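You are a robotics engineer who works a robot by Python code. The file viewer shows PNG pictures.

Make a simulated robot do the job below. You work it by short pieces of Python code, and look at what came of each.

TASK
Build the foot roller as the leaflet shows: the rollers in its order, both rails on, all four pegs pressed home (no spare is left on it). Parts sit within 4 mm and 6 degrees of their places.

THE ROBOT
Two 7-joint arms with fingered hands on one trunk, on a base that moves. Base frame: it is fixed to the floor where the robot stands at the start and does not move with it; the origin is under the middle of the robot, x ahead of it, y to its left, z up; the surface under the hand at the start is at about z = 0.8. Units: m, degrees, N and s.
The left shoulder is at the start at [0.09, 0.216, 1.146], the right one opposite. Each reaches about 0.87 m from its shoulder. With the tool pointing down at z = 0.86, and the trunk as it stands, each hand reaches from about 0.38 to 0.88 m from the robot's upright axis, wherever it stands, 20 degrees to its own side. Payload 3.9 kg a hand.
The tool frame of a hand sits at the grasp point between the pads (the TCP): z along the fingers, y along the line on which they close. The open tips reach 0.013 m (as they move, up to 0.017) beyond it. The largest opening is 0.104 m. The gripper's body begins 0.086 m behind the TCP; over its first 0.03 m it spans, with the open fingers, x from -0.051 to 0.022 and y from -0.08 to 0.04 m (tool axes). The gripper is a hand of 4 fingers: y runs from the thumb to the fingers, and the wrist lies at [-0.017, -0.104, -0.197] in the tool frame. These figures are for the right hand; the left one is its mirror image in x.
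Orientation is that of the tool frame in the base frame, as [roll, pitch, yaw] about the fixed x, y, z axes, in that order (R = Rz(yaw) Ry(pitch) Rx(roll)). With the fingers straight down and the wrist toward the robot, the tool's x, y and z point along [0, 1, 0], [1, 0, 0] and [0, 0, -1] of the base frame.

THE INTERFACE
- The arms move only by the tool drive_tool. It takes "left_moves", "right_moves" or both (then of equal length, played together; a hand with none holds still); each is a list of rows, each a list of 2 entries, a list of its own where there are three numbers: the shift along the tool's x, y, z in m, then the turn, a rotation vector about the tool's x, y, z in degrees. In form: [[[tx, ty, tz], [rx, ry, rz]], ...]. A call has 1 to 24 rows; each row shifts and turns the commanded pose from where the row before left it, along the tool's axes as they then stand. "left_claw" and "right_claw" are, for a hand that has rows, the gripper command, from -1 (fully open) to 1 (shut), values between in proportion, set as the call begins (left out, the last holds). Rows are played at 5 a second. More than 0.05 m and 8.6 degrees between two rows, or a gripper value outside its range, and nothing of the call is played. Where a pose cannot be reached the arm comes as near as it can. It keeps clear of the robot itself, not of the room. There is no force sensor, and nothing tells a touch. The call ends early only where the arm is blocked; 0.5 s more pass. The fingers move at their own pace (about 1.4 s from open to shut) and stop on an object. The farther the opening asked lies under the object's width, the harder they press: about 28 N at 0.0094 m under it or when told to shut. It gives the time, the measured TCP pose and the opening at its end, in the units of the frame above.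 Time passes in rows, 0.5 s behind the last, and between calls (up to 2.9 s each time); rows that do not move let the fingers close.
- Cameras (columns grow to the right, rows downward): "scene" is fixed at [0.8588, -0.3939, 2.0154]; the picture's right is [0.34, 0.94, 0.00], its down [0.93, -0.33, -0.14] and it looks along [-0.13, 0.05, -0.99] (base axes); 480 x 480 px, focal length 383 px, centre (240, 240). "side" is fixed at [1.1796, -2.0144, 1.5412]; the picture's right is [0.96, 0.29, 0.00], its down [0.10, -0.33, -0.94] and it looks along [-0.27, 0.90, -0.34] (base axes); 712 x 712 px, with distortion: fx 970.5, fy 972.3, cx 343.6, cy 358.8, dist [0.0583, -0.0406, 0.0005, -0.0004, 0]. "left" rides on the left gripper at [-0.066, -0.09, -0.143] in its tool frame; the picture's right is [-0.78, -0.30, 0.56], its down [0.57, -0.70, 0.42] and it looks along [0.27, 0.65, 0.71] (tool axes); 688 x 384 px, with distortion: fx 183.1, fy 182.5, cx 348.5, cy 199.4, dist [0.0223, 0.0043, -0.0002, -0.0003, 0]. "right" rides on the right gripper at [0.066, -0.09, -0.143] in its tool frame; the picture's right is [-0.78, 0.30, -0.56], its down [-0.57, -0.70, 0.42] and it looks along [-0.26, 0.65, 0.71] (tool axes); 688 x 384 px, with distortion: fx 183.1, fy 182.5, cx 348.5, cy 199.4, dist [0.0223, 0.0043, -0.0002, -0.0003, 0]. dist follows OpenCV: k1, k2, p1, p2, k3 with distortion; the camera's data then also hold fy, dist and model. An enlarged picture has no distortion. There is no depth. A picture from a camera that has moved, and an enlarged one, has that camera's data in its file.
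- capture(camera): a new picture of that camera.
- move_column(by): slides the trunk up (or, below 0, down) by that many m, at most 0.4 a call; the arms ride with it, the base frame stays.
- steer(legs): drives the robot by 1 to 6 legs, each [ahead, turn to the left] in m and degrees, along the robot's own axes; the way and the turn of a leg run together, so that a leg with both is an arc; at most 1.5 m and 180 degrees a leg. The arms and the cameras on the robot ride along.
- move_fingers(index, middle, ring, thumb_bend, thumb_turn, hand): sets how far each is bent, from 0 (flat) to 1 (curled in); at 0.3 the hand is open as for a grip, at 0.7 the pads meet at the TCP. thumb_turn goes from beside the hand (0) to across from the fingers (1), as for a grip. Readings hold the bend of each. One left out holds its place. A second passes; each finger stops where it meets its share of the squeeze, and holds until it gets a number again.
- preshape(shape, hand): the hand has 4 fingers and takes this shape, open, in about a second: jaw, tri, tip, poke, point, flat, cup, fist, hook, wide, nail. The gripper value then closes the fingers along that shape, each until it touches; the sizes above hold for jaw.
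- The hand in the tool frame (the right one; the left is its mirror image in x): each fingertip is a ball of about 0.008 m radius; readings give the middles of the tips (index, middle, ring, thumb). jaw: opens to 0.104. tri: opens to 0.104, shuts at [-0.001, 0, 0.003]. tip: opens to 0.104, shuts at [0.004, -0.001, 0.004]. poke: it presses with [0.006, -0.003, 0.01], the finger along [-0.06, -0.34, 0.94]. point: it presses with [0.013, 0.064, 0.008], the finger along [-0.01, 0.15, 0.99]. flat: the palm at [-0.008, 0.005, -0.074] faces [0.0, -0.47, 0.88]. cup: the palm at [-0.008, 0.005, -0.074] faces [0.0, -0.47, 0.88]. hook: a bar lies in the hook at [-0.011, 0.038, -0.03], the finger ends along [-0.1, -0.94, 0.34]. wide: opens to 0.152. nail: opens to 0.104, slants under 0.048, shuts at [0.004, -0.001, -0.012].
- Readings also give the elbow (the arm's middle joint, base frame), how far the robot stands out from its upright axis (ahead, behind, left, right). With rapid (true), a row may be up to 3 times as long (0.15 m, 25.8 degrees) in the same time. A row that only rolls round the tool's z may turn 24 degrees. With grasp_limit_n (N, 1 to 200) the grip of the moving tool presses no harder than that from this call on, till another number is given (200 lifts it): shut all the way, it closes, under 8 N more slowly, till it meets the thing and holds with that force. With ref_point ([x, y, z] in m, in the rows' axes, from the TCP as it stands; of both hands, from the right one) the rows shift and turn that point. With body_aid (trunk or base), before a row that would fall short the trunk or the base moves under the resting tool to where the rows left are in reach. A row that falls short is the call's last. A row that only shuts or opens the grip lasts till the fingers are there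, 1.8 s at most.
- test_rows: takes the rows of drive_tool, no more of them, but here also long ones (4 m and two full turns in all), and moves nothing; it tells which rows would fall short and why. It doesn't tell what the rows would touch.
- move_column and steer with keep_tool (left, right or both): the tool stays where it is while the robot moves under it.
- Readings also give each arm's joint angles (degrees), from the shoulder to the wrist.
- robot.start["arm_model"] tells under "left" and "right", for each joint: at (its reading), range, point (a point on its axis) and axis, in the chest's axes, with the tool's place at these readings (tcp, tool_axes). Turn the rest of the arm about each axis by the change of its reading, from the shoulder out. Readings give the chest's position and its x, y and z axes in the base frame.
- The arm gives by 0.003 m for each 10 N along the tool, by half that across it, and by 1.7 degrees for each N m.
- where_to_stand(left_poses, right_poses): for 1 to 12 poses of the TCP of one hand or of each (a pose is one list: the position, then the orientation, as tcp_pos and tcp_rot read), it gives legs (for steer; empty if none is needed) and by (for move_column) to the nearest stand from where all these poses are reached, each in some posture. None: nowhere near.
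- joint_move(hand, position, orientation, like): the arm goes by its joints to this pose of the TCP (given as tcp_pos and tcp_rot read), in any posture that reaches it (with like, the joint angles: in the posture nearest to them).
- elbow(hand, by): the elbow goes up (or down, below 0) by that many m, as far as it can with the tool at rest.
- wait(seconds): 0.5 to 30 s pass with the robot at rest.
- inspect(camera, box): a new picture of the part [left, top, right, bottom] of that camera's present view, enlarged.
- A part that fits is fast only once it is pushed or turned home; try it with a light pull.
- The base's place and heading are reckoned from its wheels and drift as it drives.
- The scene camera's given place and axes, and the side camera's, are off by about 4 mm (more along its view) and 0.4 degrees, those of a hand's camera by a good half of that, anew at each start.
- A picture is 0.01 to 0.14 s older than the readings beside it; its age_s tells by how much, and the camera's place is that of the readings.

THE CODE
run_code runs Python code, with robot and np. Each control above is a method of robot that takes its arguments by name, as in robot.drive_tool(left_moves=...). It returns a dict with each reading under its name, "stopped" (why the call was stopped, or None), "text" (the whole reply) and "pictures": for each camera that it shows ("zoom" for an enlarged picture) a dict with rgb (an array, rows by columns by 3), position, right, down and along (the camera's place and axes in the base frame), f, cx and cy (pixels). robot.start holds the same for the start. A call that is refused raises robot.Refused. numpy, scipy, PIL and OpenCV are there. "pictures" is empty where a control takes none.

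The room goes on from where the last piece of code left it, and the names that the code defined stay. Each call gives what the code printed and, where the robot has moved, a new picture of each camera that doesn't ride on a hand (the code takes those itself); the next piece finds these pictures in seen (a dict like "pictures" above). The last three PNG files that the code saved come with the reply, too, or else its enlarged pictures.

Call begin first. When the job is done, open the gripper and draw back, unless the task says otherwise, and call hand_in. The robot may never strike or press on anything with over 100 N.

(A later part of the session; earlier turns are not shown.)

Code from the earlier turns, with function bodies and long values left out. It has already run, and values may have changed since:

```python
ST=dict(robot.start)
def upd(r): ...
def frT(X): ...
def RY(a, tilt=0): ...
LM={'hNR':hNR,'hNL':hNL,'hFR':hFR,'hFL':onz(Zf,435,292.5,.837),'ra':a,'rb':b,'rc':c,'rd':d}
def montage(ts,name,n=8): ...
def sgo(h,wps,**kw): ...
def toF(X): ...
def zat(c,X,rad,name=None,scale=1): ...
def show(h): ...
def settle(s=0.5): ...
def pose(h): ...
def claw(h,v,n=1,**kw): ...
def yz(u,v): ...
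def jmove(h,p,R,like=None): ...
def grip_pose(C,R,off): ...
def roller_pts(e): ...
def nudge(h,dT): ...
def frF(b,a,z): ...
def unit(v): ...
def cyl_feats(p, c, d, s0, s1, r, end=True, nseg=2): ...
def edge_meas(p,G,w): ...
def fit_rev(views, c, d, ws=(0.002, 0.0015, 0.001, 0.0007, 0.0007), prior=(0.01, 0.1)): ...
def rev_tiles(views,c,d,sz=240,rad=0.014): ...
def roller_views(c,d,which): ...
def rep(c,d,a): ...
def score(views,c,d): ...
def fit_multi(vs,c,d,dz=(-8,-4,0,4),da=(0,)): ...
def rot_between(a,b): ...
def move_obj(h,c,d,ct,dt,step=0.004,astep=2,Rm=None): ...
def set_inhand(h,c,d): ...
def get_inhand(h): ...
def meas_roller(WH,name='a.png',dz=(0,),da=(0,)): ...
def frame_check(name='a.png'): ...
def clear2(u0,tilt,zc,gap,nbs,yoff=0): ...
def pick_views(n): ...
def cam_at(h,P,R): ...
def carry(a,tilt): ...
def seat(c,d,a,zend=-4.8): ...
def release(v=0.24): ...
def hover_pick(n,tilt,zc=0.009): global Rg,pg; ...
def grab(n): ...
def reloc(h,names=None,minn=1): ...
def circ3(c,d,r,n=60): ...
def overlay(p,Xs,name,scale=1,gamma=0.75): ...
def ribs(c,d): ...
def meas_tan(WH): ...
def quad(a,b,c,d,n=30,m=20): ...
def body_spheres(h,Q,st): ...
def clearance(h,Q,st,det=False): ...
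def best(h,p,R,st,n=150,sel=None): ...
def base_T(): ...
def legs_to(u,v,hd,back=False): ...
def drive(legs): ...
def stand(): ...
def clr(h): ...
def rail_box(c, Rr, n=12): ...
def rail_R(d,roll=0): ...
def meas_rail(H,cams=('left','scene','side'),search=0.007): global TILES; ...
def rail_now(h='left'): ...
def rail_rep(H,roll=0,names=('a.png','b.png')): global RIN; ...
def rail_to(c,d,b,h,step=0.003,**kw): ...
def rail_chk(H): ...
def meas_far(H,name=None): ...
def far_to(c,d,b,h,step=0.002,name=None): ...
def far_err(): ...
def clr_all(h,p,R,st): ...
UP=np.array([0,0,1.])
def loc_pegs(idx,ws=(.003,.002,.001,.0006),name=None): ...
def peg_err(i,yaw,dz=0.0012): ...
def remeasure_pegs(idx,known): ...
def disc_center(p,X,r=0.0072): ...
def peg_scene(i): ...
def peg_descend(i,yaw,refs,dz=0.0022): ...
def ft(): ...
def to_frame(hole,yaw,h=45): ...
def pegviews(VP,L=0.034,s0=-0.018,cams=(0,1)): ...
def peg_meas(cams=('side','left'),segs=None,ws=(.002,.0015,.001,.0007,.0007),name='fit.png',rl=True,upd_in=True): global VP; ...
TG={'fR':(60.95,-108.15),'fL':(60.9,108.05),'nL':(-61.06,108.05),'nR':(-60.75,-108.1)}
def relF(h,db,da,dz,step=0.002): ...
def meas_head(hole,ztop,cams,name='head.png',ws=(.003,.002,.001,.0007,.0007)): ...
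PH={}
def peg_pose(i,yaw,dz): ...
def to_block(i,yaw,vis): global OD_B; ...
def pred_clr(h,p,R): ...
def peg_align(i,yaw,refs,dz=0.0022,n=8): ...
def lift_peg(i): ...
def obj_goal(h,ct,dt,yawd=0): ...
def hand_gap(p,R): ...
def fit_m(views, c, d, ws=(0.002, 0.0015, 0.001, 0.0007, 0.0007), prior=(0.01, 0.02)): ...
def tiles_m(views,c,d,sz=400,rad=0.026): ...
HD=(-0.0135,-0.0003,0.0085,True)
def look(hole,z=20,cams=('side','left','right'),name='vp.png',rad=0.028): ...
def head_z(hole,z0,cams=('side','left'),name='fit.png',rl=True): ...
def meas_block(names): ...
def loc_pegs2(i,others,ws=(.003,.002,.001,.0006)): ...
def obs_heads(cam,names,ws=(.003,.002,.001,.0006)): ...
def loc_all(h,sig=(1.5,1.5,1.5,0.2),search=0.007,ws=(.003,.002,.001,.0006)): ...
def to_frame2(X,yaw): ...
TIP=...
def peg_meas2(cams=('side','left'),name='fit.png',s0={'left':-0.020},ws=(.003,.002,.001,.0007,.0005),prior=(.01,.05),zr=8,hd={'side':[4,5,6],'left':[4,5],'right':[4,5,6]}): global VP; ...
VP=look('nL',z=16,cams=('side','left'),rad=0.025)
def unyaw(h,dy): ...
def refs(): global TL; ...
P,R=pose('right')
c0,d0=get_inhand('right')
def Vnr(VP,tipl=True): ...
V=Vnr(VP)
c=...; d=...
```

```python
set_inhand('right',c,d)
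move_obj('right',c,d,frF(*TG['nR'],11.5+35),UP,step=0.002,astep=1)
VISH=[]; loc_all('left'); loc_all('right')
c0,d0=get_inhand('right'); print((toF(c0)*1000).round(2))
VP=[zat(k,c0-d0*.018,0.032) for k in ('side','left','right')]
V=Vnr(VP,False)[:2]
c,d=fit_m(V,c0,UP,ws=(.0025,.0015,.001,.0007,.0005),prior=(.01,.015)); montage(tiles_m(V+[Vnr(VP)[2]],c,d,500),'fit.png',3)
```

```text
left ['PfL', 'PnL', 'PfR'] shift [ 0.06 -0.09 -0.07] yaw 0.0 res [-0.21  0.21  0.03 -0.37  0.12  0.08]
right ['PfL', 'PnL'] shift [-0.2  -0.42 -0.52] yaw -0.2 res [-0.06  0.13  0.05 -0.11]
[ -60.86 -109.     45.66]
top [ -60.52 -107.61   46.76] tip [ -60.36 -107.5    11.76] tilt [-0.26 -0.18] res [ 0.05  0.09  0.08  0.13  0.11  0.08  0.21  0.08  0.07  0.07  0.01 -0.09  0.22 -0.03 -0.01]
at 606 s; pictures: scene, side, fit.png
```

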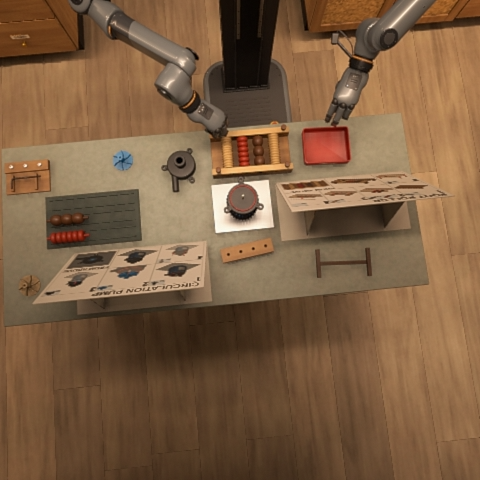

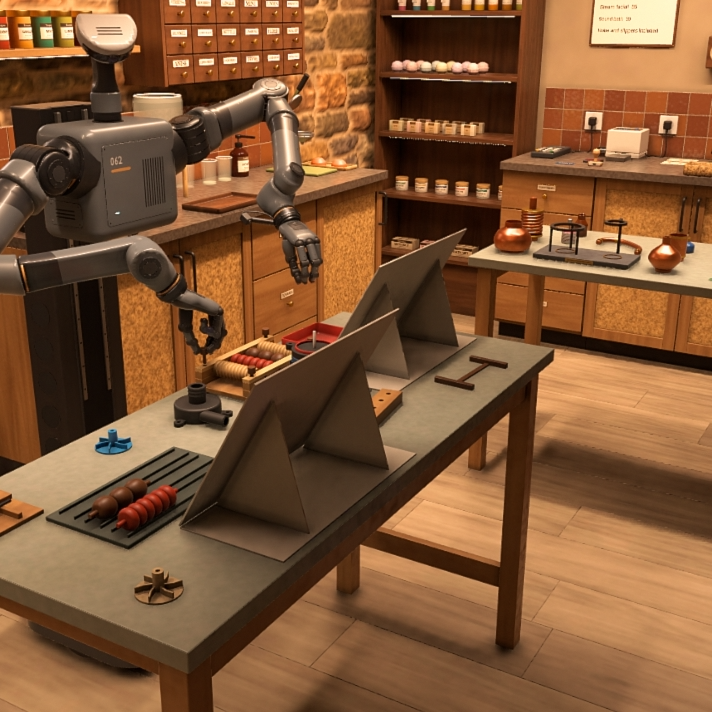

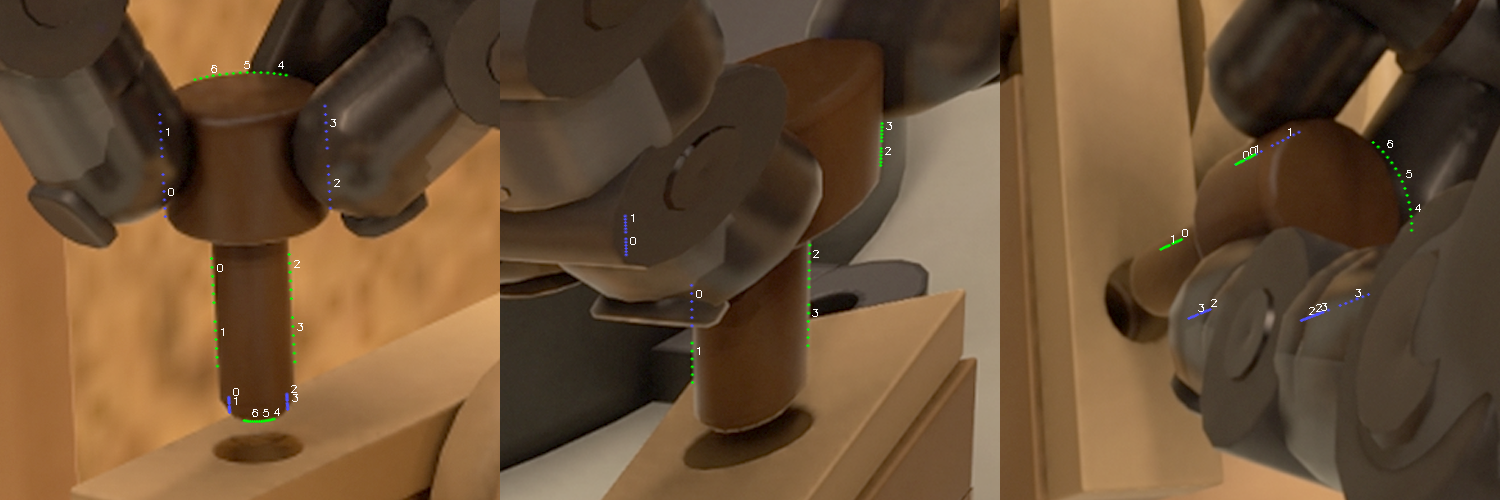

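```python
set_inhand('right',c,d)
relF('right',-0.3,-0.6,-9,step=0.0015); ft()
loc_all('left')
def nr_meas(zt):
    global VP
    c0=frF(*TG['nR'],zt); VP=[zat(k,c0-UP*.015,0.03) for k in ('side','left')]; sm=(zt-10)/1000
    V=[(VP[0],[(HD,[4,5,6]),((-0.016,-sm,.004,False),[0,1,2,3])]),(VP[1],[((-0.017,-sm,.004,False),[2,3]),((-0.013,-0.008,.0085,False),[2,3])])]
    c,d=fit_m(V,c0,UP,ws=(.002,.0015,.001,.0007,.0005),prior=(.01,.01)); montage(tiles_m(V,c,d,500),'fit.png',2); return toF(c)*1000
z=nr_meas(37.7); _=look('nR',z=16,rad=0.025)
```

```text
tips [[8.3, 12.3, 4.0], [-11.0, 10.2, 4.2], [0.0, -14.5, 1.9]] 0.01
left ['PfL', 'PnL', 'PfR'] shift [ 0.04 -0.03  0.  ] yaw -0.0 res [-0.21  0.21  0.03 -0.37  0.12  0.07]
top [ -60.25 -108.56   38.08] tip [ -59.06 -108.22    3.1 ] tilt [-1.96 -0.55] res [-0.06  0.02  0.04  0.16  0.1   0.16  0.12  0.04  0.14 -0.05 -0.1 ]
at 608 s; pictures: scene, side, fit.png, vp.png
```

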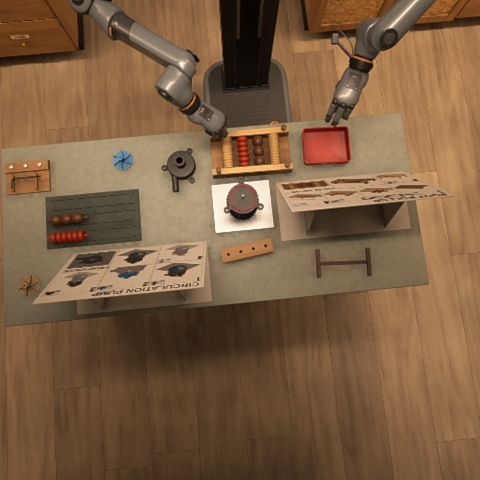

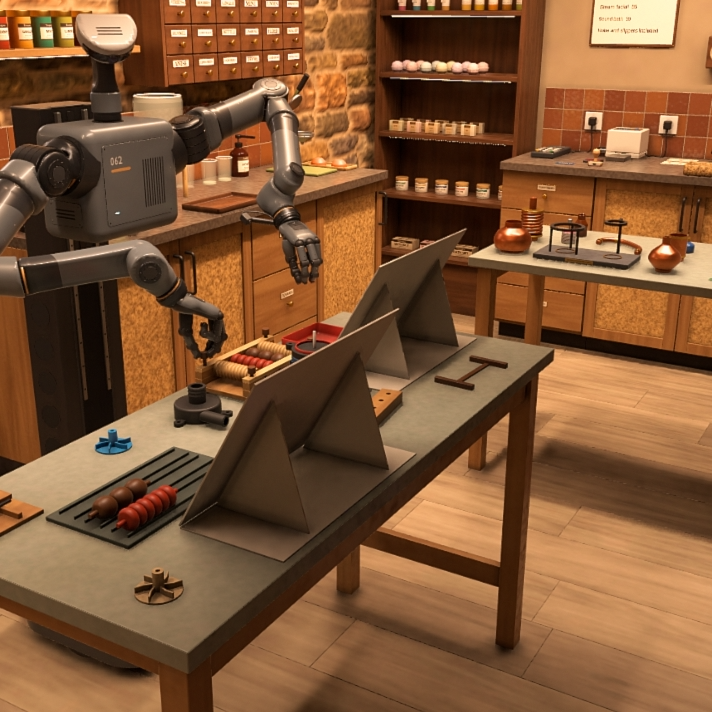

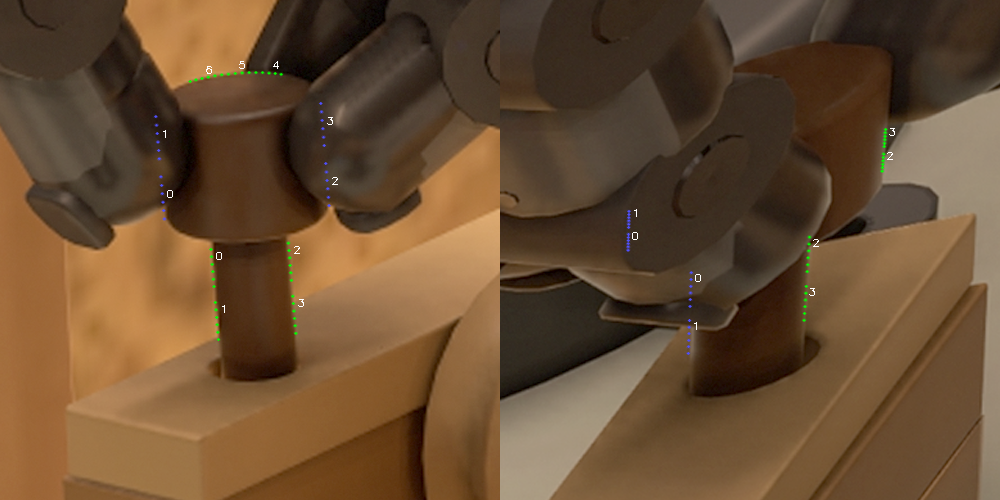

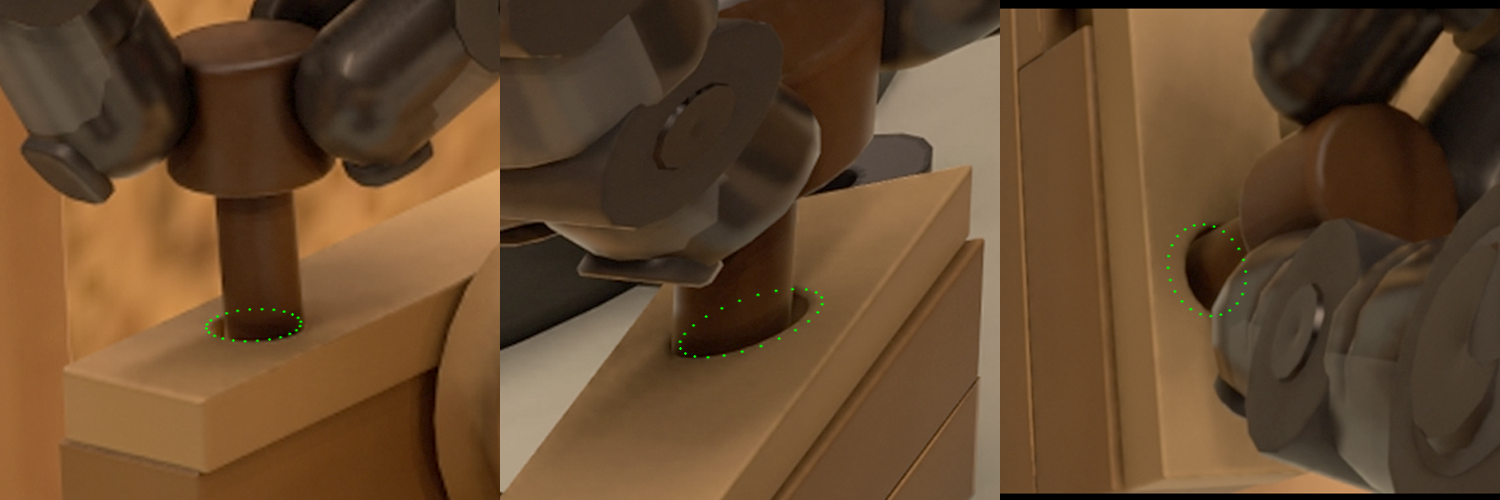

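```python
relF('right',-1.5,0.2,-0.5,step=0.0005); loc_all('left'); z=nr_meas(37.5); _=look('nR',z=16,cams=('side','left'),rad=0.025)
```

```text
left ['PfL', 'PnL', 'PfR'] shift [ 0.01 -0.01  0.01] yaw -0.0 res [-0.21  0.22  0.03 -0.37  0.12  0.07]
top [ -62.47 -108.9    38.16] tip [ -61.98 -108.75    3.16] tilt [-0.81 -0.25] res [-0.04  0.01  0.03  0.11  0.13  0.13  0.13  0.1   0.26 -0.14 -0.15]
at 610 s; pictures: scene, side, fit.png, vp.png
```

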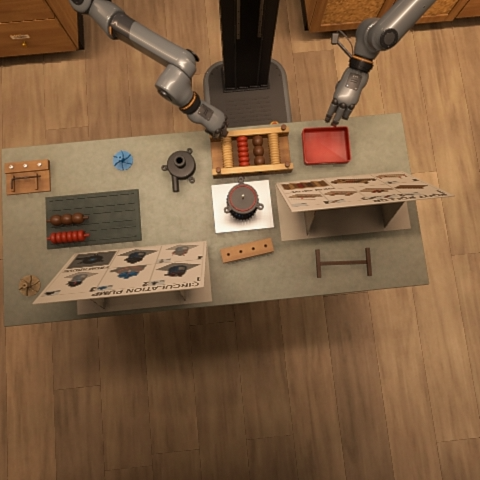

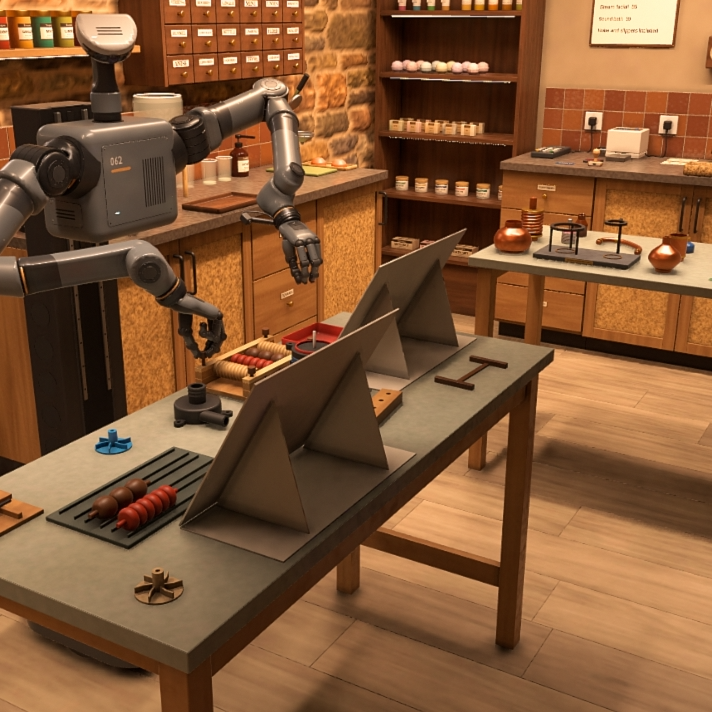

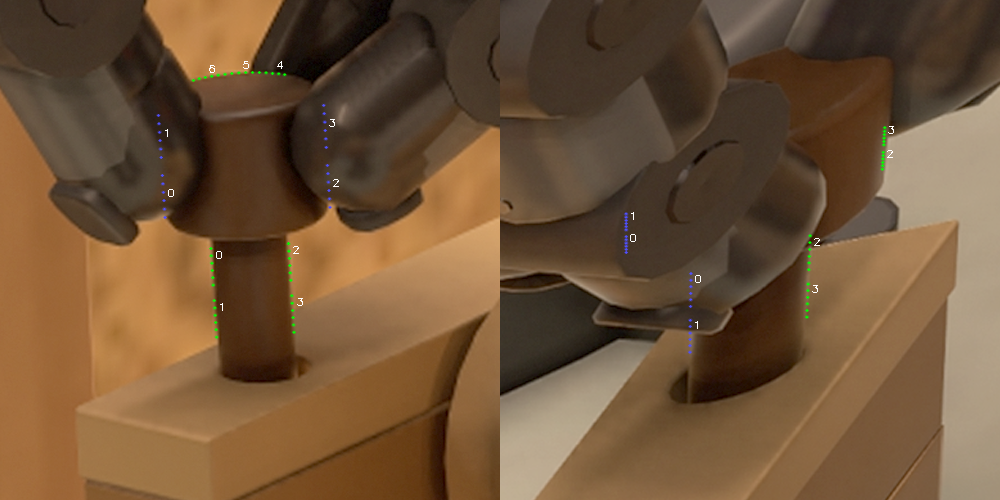

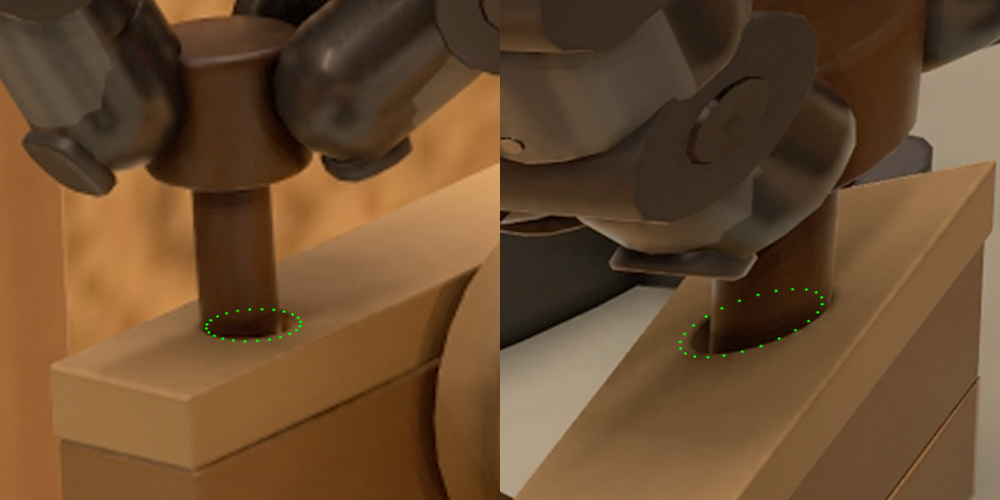

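```python
ft(); relF('right',0.8,0.5,-6,step=0.001); ft(); loc_all('left'); z=nr_meas(32.5); _=look('nR',z=16,rad=0.025)
```

```text
tips [[8.2, 11.0, 3.1], [-11.4, 9.0, 3.3], [0.2, -12.8, 1.7]] 0.0096
tips [[8.2, 11.0, 3.1], [-10.3, 8.4, 3.6], [0.2, -12.8, 1.7]] 0.0082
left ['PfL', 'PnL', 'PfR'] shift [-0.93  0.29  1.51] yaw 0.03 res [-0.16  0.22  0.03 -0.21  0.08  0.01]
top [ -60.58 -108.56   30.33] tip [ -60.67 -108.55   -4.67] tilt [ 0.14 -0.01] res [-0.33  0.03  0.16  0.06  0.22  0.13  0.1  -0.08 -0.32  0.45  0.08]
at 612 s; pictures: scene, side, fit.png, vp.png
```

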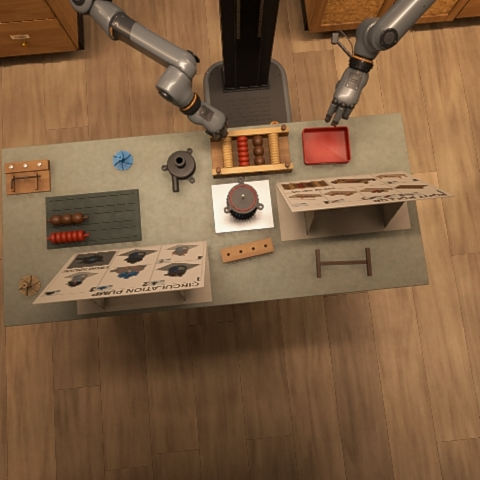

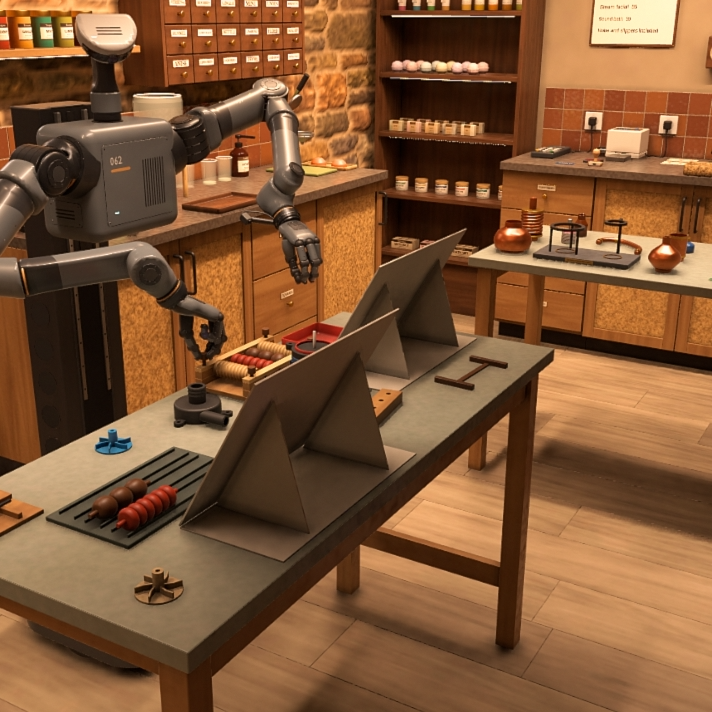

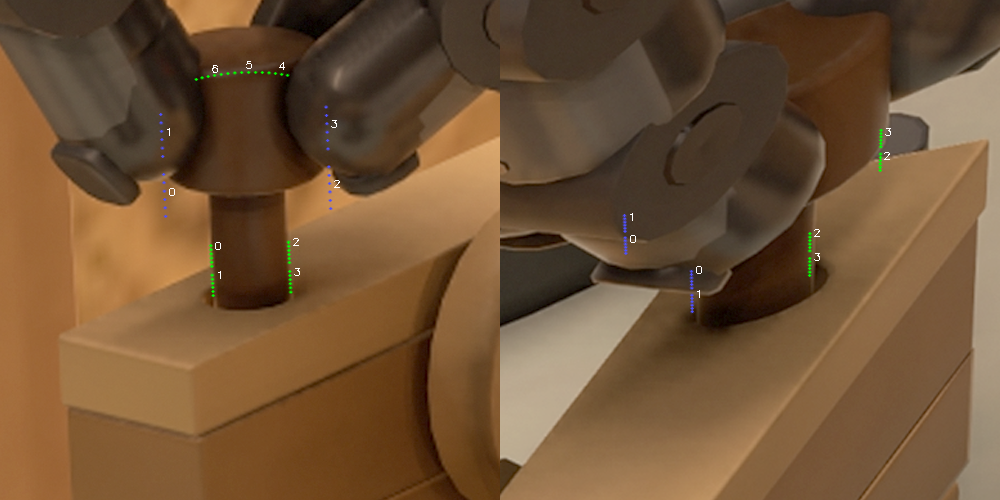

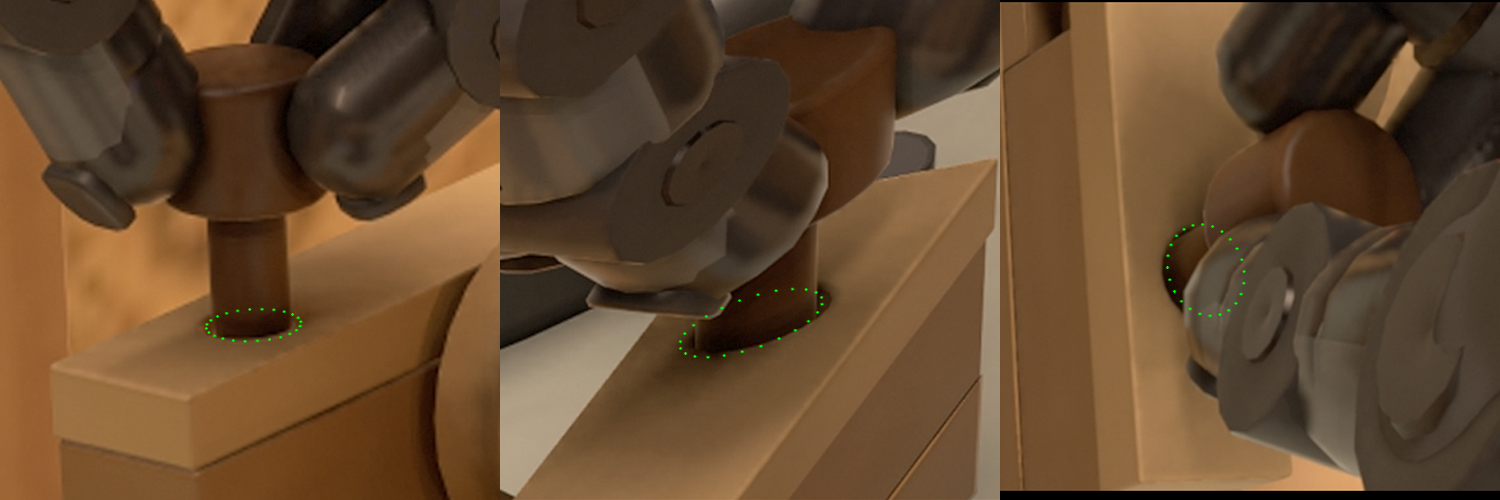

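```python
z=nr_meas(35.3); relF('right',0,0.2,-5,step=0.001); ft(); loc_all('left'); z=nr_meas(31.5); _=look('nR',z=16,rad=0.025)
```

```text
top [ -61.11 -108.17   35.23] tip [ -60.97 -108.11    0.23] tilt [-0.24 -0.09] res [-0.03  0.01  0.02  0.14  0.1   0.13  0.11 -0.01  0.14  0.04 -0.21]
tips [[8.2, 11.0, 3.1], [-11.1, 8.8, 2.0], [0.2, -12.8, 1.7]] 0.0082
left ['PfL', 'PnL', 'PfR'] shift [-0.09  0.11  0.15] yaw 0.0 res [-0.11  0.19  0.01 -0.22  0.08  0.03]
top [ -61.74 -107.74   29.7 ] tip [ -61.66 -107.7    -5.3 ] tilt [-0.13 -0.06] res [-0.06  0.05  0.01  0.07  0.19  0.15  0.09 -0.04  0.06  0.15 -0.2 ]
at 614 s; pictures: scene, side, fit.png, vp.png
```

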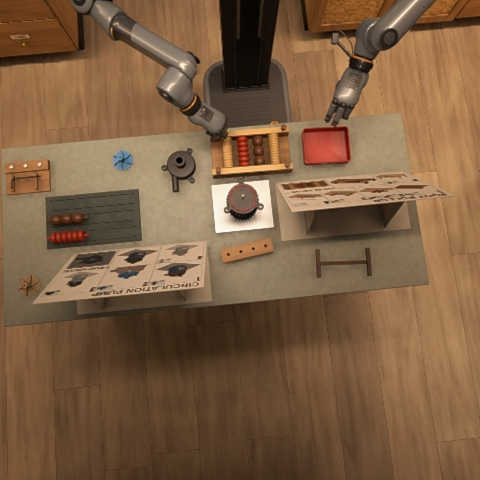

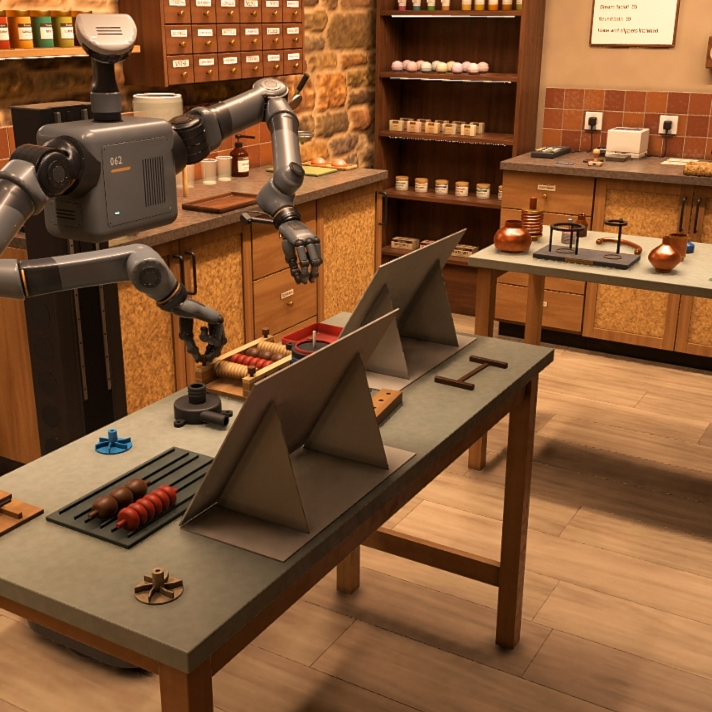

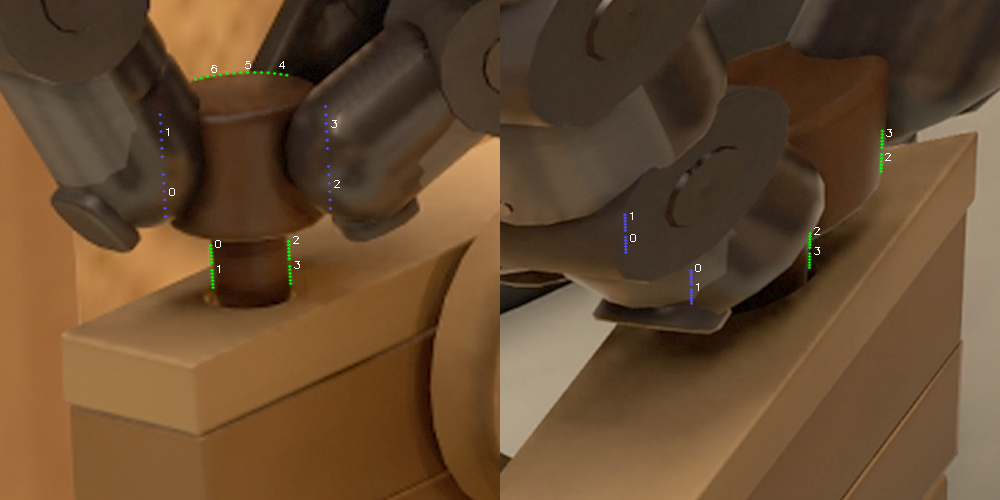

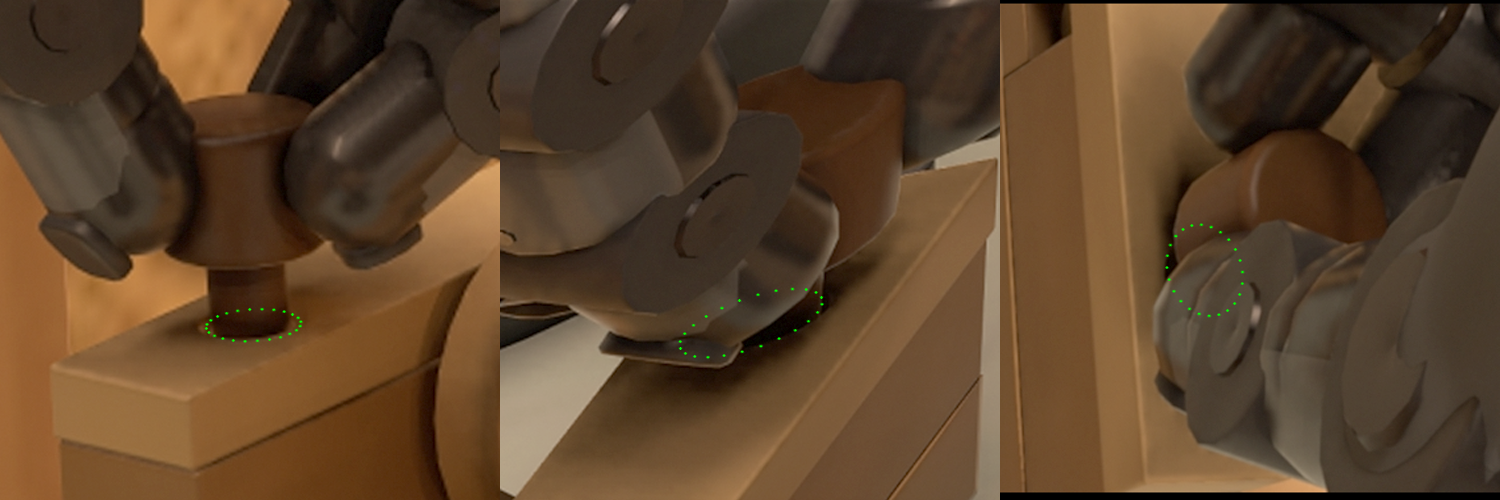

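```python
relF('right',0.3,-0.2,-1.2,step=0.0006)
claw('right',0.5); settle()
P,R=pose('right')
sgo('right',[(P+[0,0,.03],None,0.008),(P+[0,0,.05],None,0.02),(frF(0,-60,120),RY(50),0.02)],quiet=True); settle()
loc_all('left'); loc_all('right')
PH['nR']=meas_head('nR',28.8,('side','left','right')); LM['PnR']=PH['nR'][0].copy()
r=upd(robot.preshape(shape='poke',hand='right')); settle(); print(np.array(ST['right_fingertips']).round(4),ST['right_bend']); show('right')
P,R=pose('right'); p=zat('side',P+[0,0,.03],0.07,'poke.png')
```

```text
right claw 0.5 gap 0.0269 tips [[9.4, 20.5, 4.5], [-11.3, 20.5, 4.1], [-30.6, -7.0, -53.9], [-0.6, -21.5, 3.4]] [0.6, 0.6, 0.95, 0.6, 1.0] 
left ['PfL', 'PnL', 'PfR'] shift [-0.37  0.84 -1.73] yaw -0.03 res [-0.05  0.28 -0.03 -0.22  0.07  0.02]
right ['PfL', 'PnL', 'PfR'] shift [ 0.43  0.6  -0.88] yaw 0.22 res [-0.13  0.01  0.05 -0.    0.05 -0.01]
nR head top [ -61.65 -107.68   29.47] tilt [-0.71 -0.35] err 0.042
[[ 0.0055 -0.0105 -0.002 ]
 [-0.0101 -0.0039 -0.0463]
 [-0.0299 -0.0074 -0.0532]
 [ 0.0177  0.0004 -0.0344]] [0.74, 0.93, 0.95, 1.0, 0.85]
right t 622.6 T [ 0.4858 -0.1385  0.9587] rpy [-179.5    0.2  140.1] gap 0.0004 q [19.6, 50.9, -29.2, 131.4, 53.3, -72.7, 7.8] elT [ 0.19 -0.46  1.06]
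at 623 s; pictures: scene, side, head.png, poke.png
```

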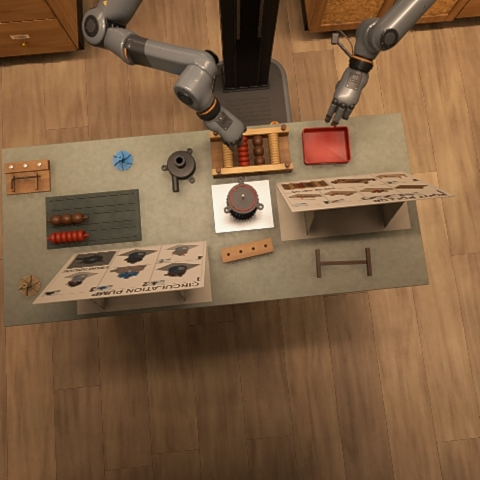

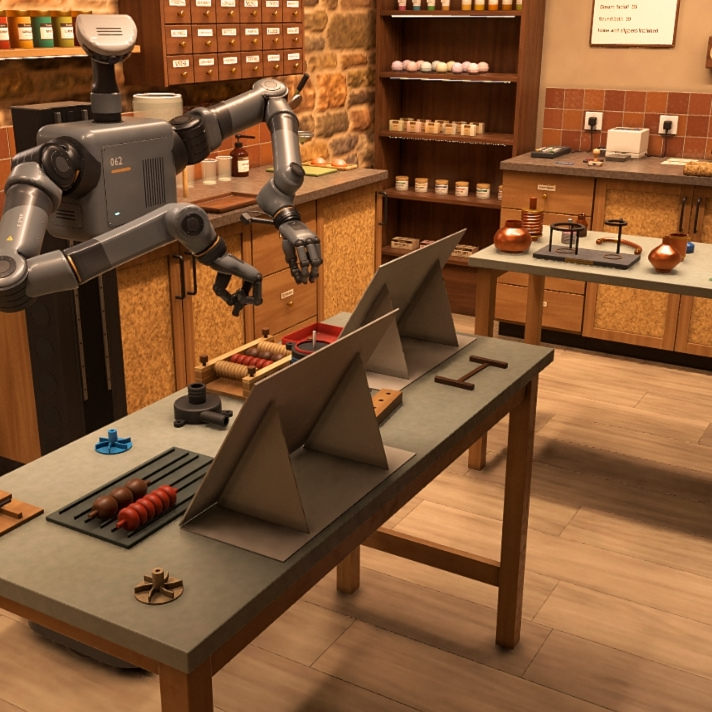

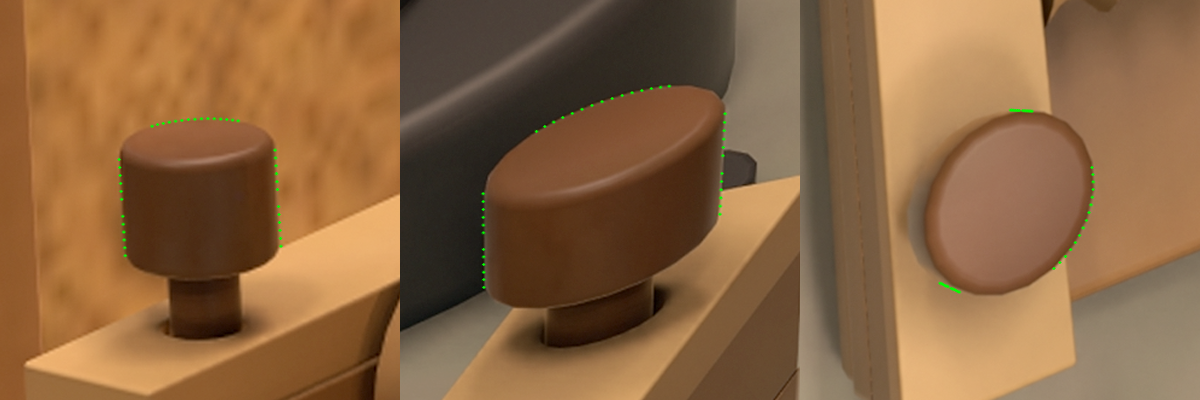

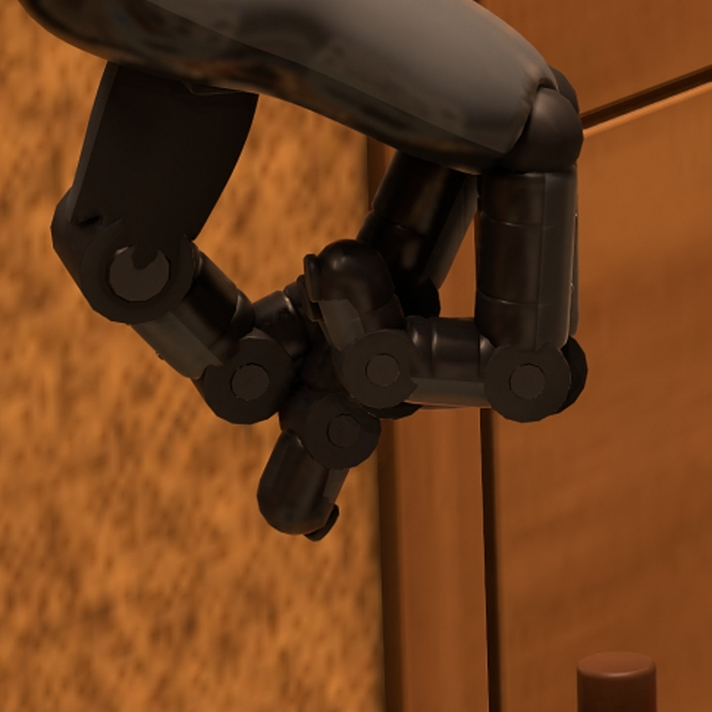

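```python
settle(1.0); print((np.array(ST['right_fingertips'])*1000).round(1).tolist(),ST['right_bend'])
claw('right',-1,n=2,grasp_limit_n=200); settle(1.0); print((np.array(ST['right_fingertips'])*1000).round(1).tolist(),ST['right_bend'])
P,R=pose('right'); p=zat('side',P+[0,0,.03],0.07,'poke.png')
```

```text
[[5.5, -10.5, -2.0], [-10.1, -3.9, -46.3], [-29.9, -7.4, -53.2], [17.7, 0.4, -34.4]] [0.74, 0.93, 0.95, 1.0, 0.85]
right claw -1 gap 0.0004 tips [[5.5, -10.5, -2.0], [-10.1, -3.9, -46.3], [-29.9, -7.4, -53.2], [17.7, 0.4, -34.4]] [0.74, 0.93, 0.95, 1.0, 0.85] 
[[5.5, -10.5, -2.0], [-10.1, -3.9, -46.3], [-29.9, -7.4, -53.2], [17.7, 0.4, -34.4]] [0.74, 0.93, 0.95, 1.0, 0.85]
at 625 s; pictures: scene, side, poke.png
```

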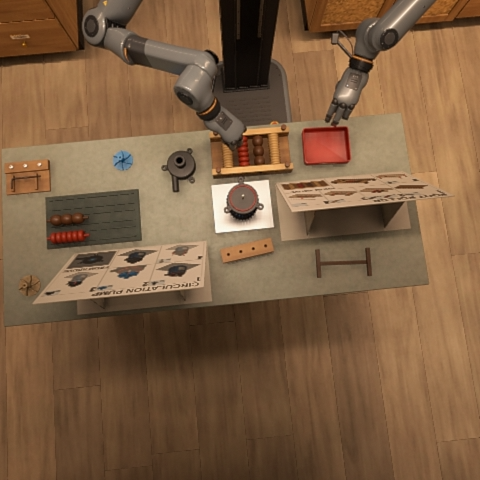

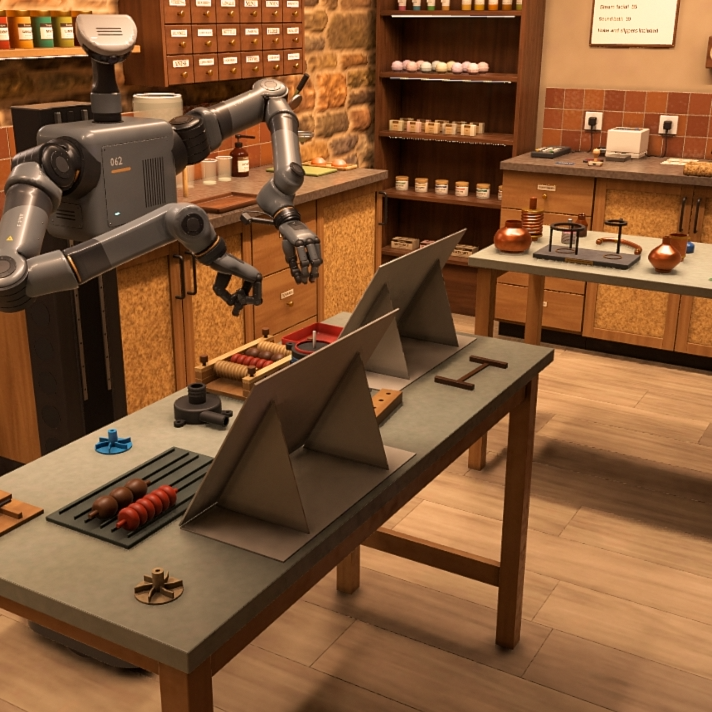

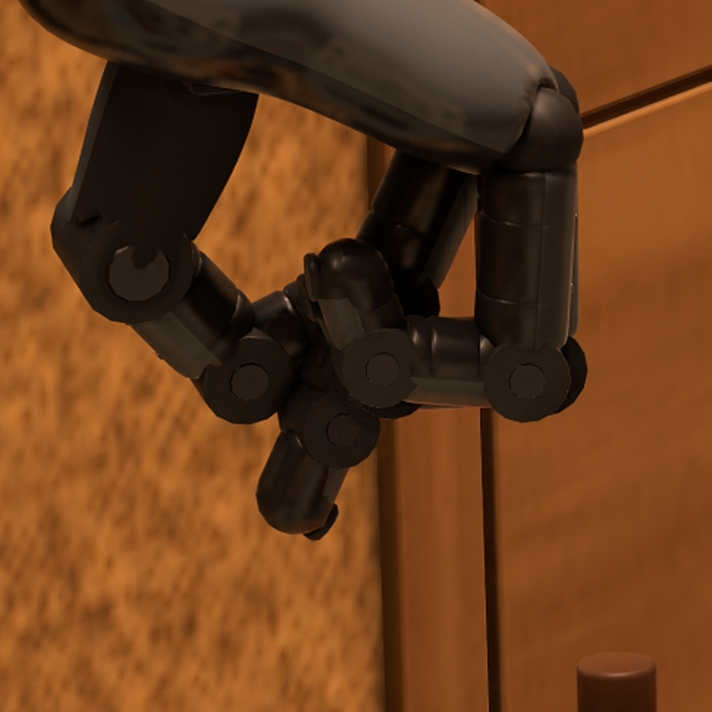

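```python
upd(robot.preshape(shape='jaw',hand='right')); settle(1.0); print((np.array(ST['right_fingertips'])*1000).round(1).tolist(),ST['right_bend'])
upd(robot.preshape(shape='poke',hand='right')); settle(1.0); print((np.array(ST['right_fingertips'])*1000).round(1).tolist(),ST['right_bend'])
P,R=pose('right'); p=zat('side',P+[0,0,.03],0.07,'poke.png'); p=zat('left',P+[0,0,.03],0.07,'poke2.png')
```

```text
[[11.5, 57.3, 3.3], [-10.9, 59.3, 4.1], [-35.8, 59.9, -0.5], [0.5, -60.5, 0.7]] [0.31, 0.3, 0.3, 0.35, 0.97]
[[6.1, -10.0, -0.9], [-11.4, -2.2, -46.1], [-29.9, -7.1, -54.0], [18.0, -1.5, -35.3]] [0.74, 0.93, 0.95, 1.0, 0.84]
at 630 s; pictures: scene, side, poke.png, poke2.png
```

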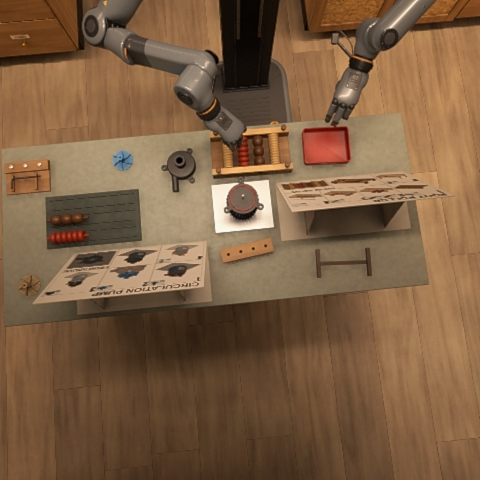

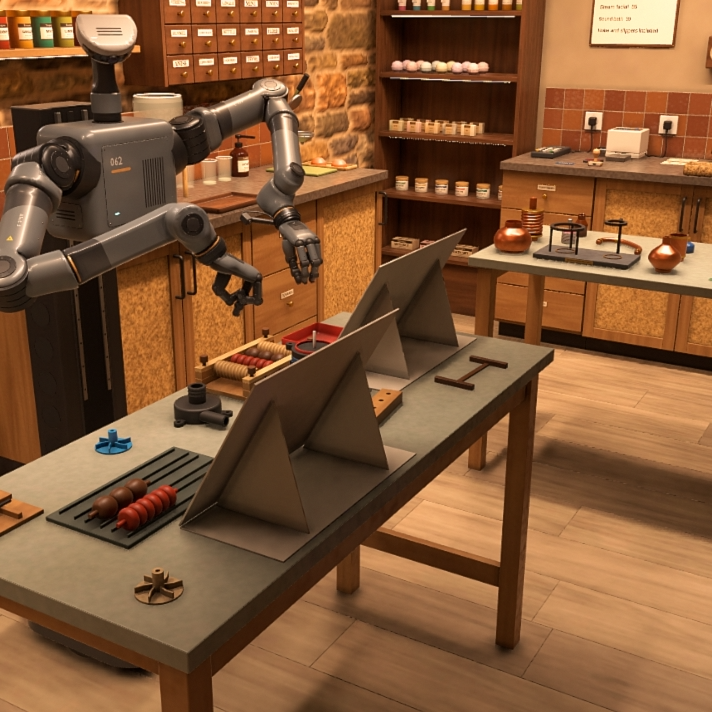

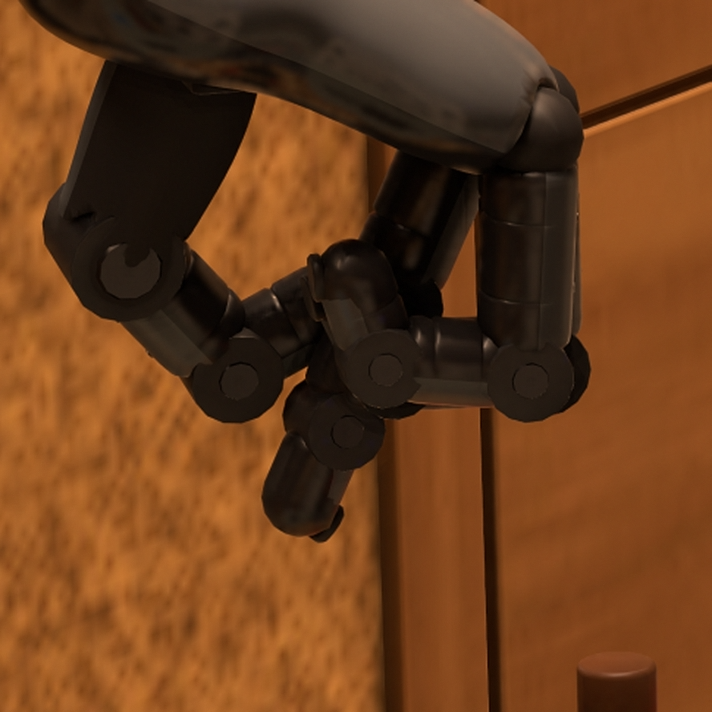

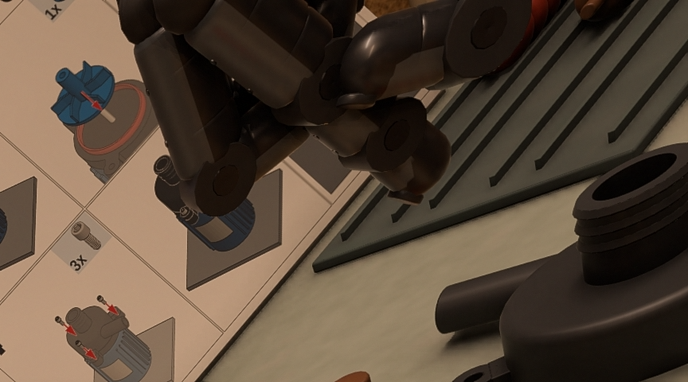

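```python
FD=unit(np.array([-.06,-.34,.94])); QF=rot_between(FD,np.array([0,0,1.]))
BALL=np.array([.006,-.010,-.001]); NAIL=np.array([.006,-.003,.010]); PT=0.6*(BALL+.008*FD)+0.4*NAIL
def press_pose(hole,yaw,ztip):
    R=RY(yaw)@QF; X=frF(*(toF(PH[hole][0])[:2]*1000),ztip); return X-R@PT,R
for hole in ('nR','fR','nL','fL'):
    for yaw in (30,45,60,75,90):
        g=press_pose(hole,yaw,18); pc=pred_clr('right',*g); print(hole,yaw,pc,pc and hand_gap(*g))
```

```text
nR 30 (array([-24.,  40., -21., 136.,  24., -38.,   6.]), {'upper': 562, 'fore': 297, 'wrist': 231, 'palm': 166, 'cam': 292, 'thumb': 208, 'fing': 129}) (299, 'fing', 'fing')
nR 45 (array([-18.,  52., -18., 134.,  53., -36., -13.]), {'upper': 560, 'fore': 286, 'wrist': 221, 'palm': 159, 'cam': 294, 'thumb': 203, 'fing': 126}) (296, 'fing', 'fing')
nR 60 (array([-10.,  60., -18., 129.,  82., -40., -36.]), {'upper': 555, 'fore': 270, 'wrist': 207, 'palm': 151, 'cam': 290, 'thumb': 195, 'fing': 126}) (292, 'fing', 'fing')
nR 75 (array([ -4.,  50., -13., 121.,  92., -61., -53.]), {'upper': 540, 'fore': 249, 'wrist': 190, 'palm': 142, 'cam': 281, 'thumb': 185, 'fing': 129}) (292, 'fing', 'fing')
nR 90 (array([  7.,  53., -19., 113., 104., -69., -65.]), {'upper': 521, 'fore': 222, 'wrist': 170, 'palm': 133, 'cam': 268, 'thumb': 174, 'fing': 135}) (290, 'fing', 'fing')
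fR 30 (array([  0.,  42., -25., 117.,  33., -39.,   9.]), {'upper': 514, 'fore': 207, 'wrist': 140, 'palm': 79, 'cam': 181, 'thumb': 108, 'fing': 36}) (316, 'cam', 'fing')
fR 45 (array([ 14.,  61., -37., 114.,  64., -27.,  -7.]), {'upper': 521, 'fore': 207, 'wrist': 139, 'palm': 75, 'cam': 189, 'thumb': 109, 'fing': 34}) (316, 'fing', 'fing')
fR 60 (array([ 14.,  51., -24., 106.,  88., -47., -40.]), {'upper': 493, 'fore': 198, 'wrist': 130, 'palm': 68, 'cam': 194, 'thumb': 107, 'fing': 29}) (301, 'fing', 'fing')
fR 75 (array([ 20.,  44., -20.,  95.,  96., -65., -57.]), {'upper': 451, 'fore': 184, 'wrist': 117, 'palm': 61, 'cam': 196, 'thumb': 100, 'fing': 25}) (305, 'fing', 'fing')
fR 90 (array([ 31.,  46., -29.,  84., 109., -74., -72.]), {'upper': 425, 'fore': 167, 'wrist': 103, 'palm': 53, 'cam': 189, 'thumb': 90, 'fing': 24}) (300, 'fing', 'fing')
nL 30 (array([-18.,   1., -46., 120., -15., -50.,   9.]), {'upper': 525, 'fore': 253, 'wrist': 205, 'palm': 173, 'cam': 305, 'thumb': 214, 'fing': 151}) (111, 'fing', 'fing')
nL 45 (array([ -3.,  19., -47., 123.,   8., -49.,   8.]), {'upper': 487, 'fore': 221, 'wrist': 182, 'palm': 165, 'cam': 284, 'thumb': 201, 'fing': 152}) (102, 'fing', 'fing')
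nL 60 (array([ 12.,  35., -52., 123.,  31., -42.,   5.]), {'upper': 453, 'fore': 186, 'wrist': 158, 'palm': 153, 'cam': 259, 'thumb': 187, 'fing': 155}) (99, 'fing', 'fing')
nL 75 (array([ 17.,  34., -46., 119.,  57., -48., -20.]), {'upper': 431, 'fore': 150, 'wrist': 134, 'palm': 137, 'cam': 230, 'thumb': 173, 'fing': 160}) (98, 'fing', 'fing')
nL 90 (array([ 12.,  16., -31., 111.,  65., -74., -46.]), {'upper': 401, 'fore': 115, 'wrist': 110, 'palm': 125, 'cam': 198, 'thumb': 162, 'fing': 166}) (100, 'palm', 'fing')
fL 30 (array([ 11.,  10., -41., 103.,  -1., -49.,  23.]), {'upper': 401, 'fore': 145, 'wrist': 101, 'palm': 85, 'cam': 201, 'thumb': 109, 'fing': 45}) (107, 'cam', 'fing')
fL 45 (array([ 18.,  20., -42., 104.,  24., -45.,   8.]), {'upper': 386, 'fore': 116, 'wrist': 79, 'palm': 74, 'cam': 176, 'thumb': 100, 'fing': 46}) (133, 'palm', 'fing')
fL 60 (array([ 23.,  22., -39., 101.,  49., -48., -15.]), {'upper': 369, 'fore': 89, 'wrist': 59, 'palm': 62, 'cam': 148, 'thumb': 90, 'fing': 49}) (133, 'fing', 'fing')
fL 75 (array([ 25.,  14., -28.,  93.,  63., -63., -40.]), {'upper': 340, 'fore': 67, 'wrist': 46, 'palm': 52, 'cam': 118, 'thumb': 78, 'fing': 54}) (128, 'fing', 'fing')
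fL 90 (array([ 34.,  14., -28.,  82.,  77., -72., -55.]), {'upper': 309, 'fore': 51, 'wrist': 38, 'palm': 44, 'cam': 88, 'thumb': 66, 'fing': 60}) (128, 'fing', 'fing')
at 630 s; pictures: none, as the robot has not moved
```

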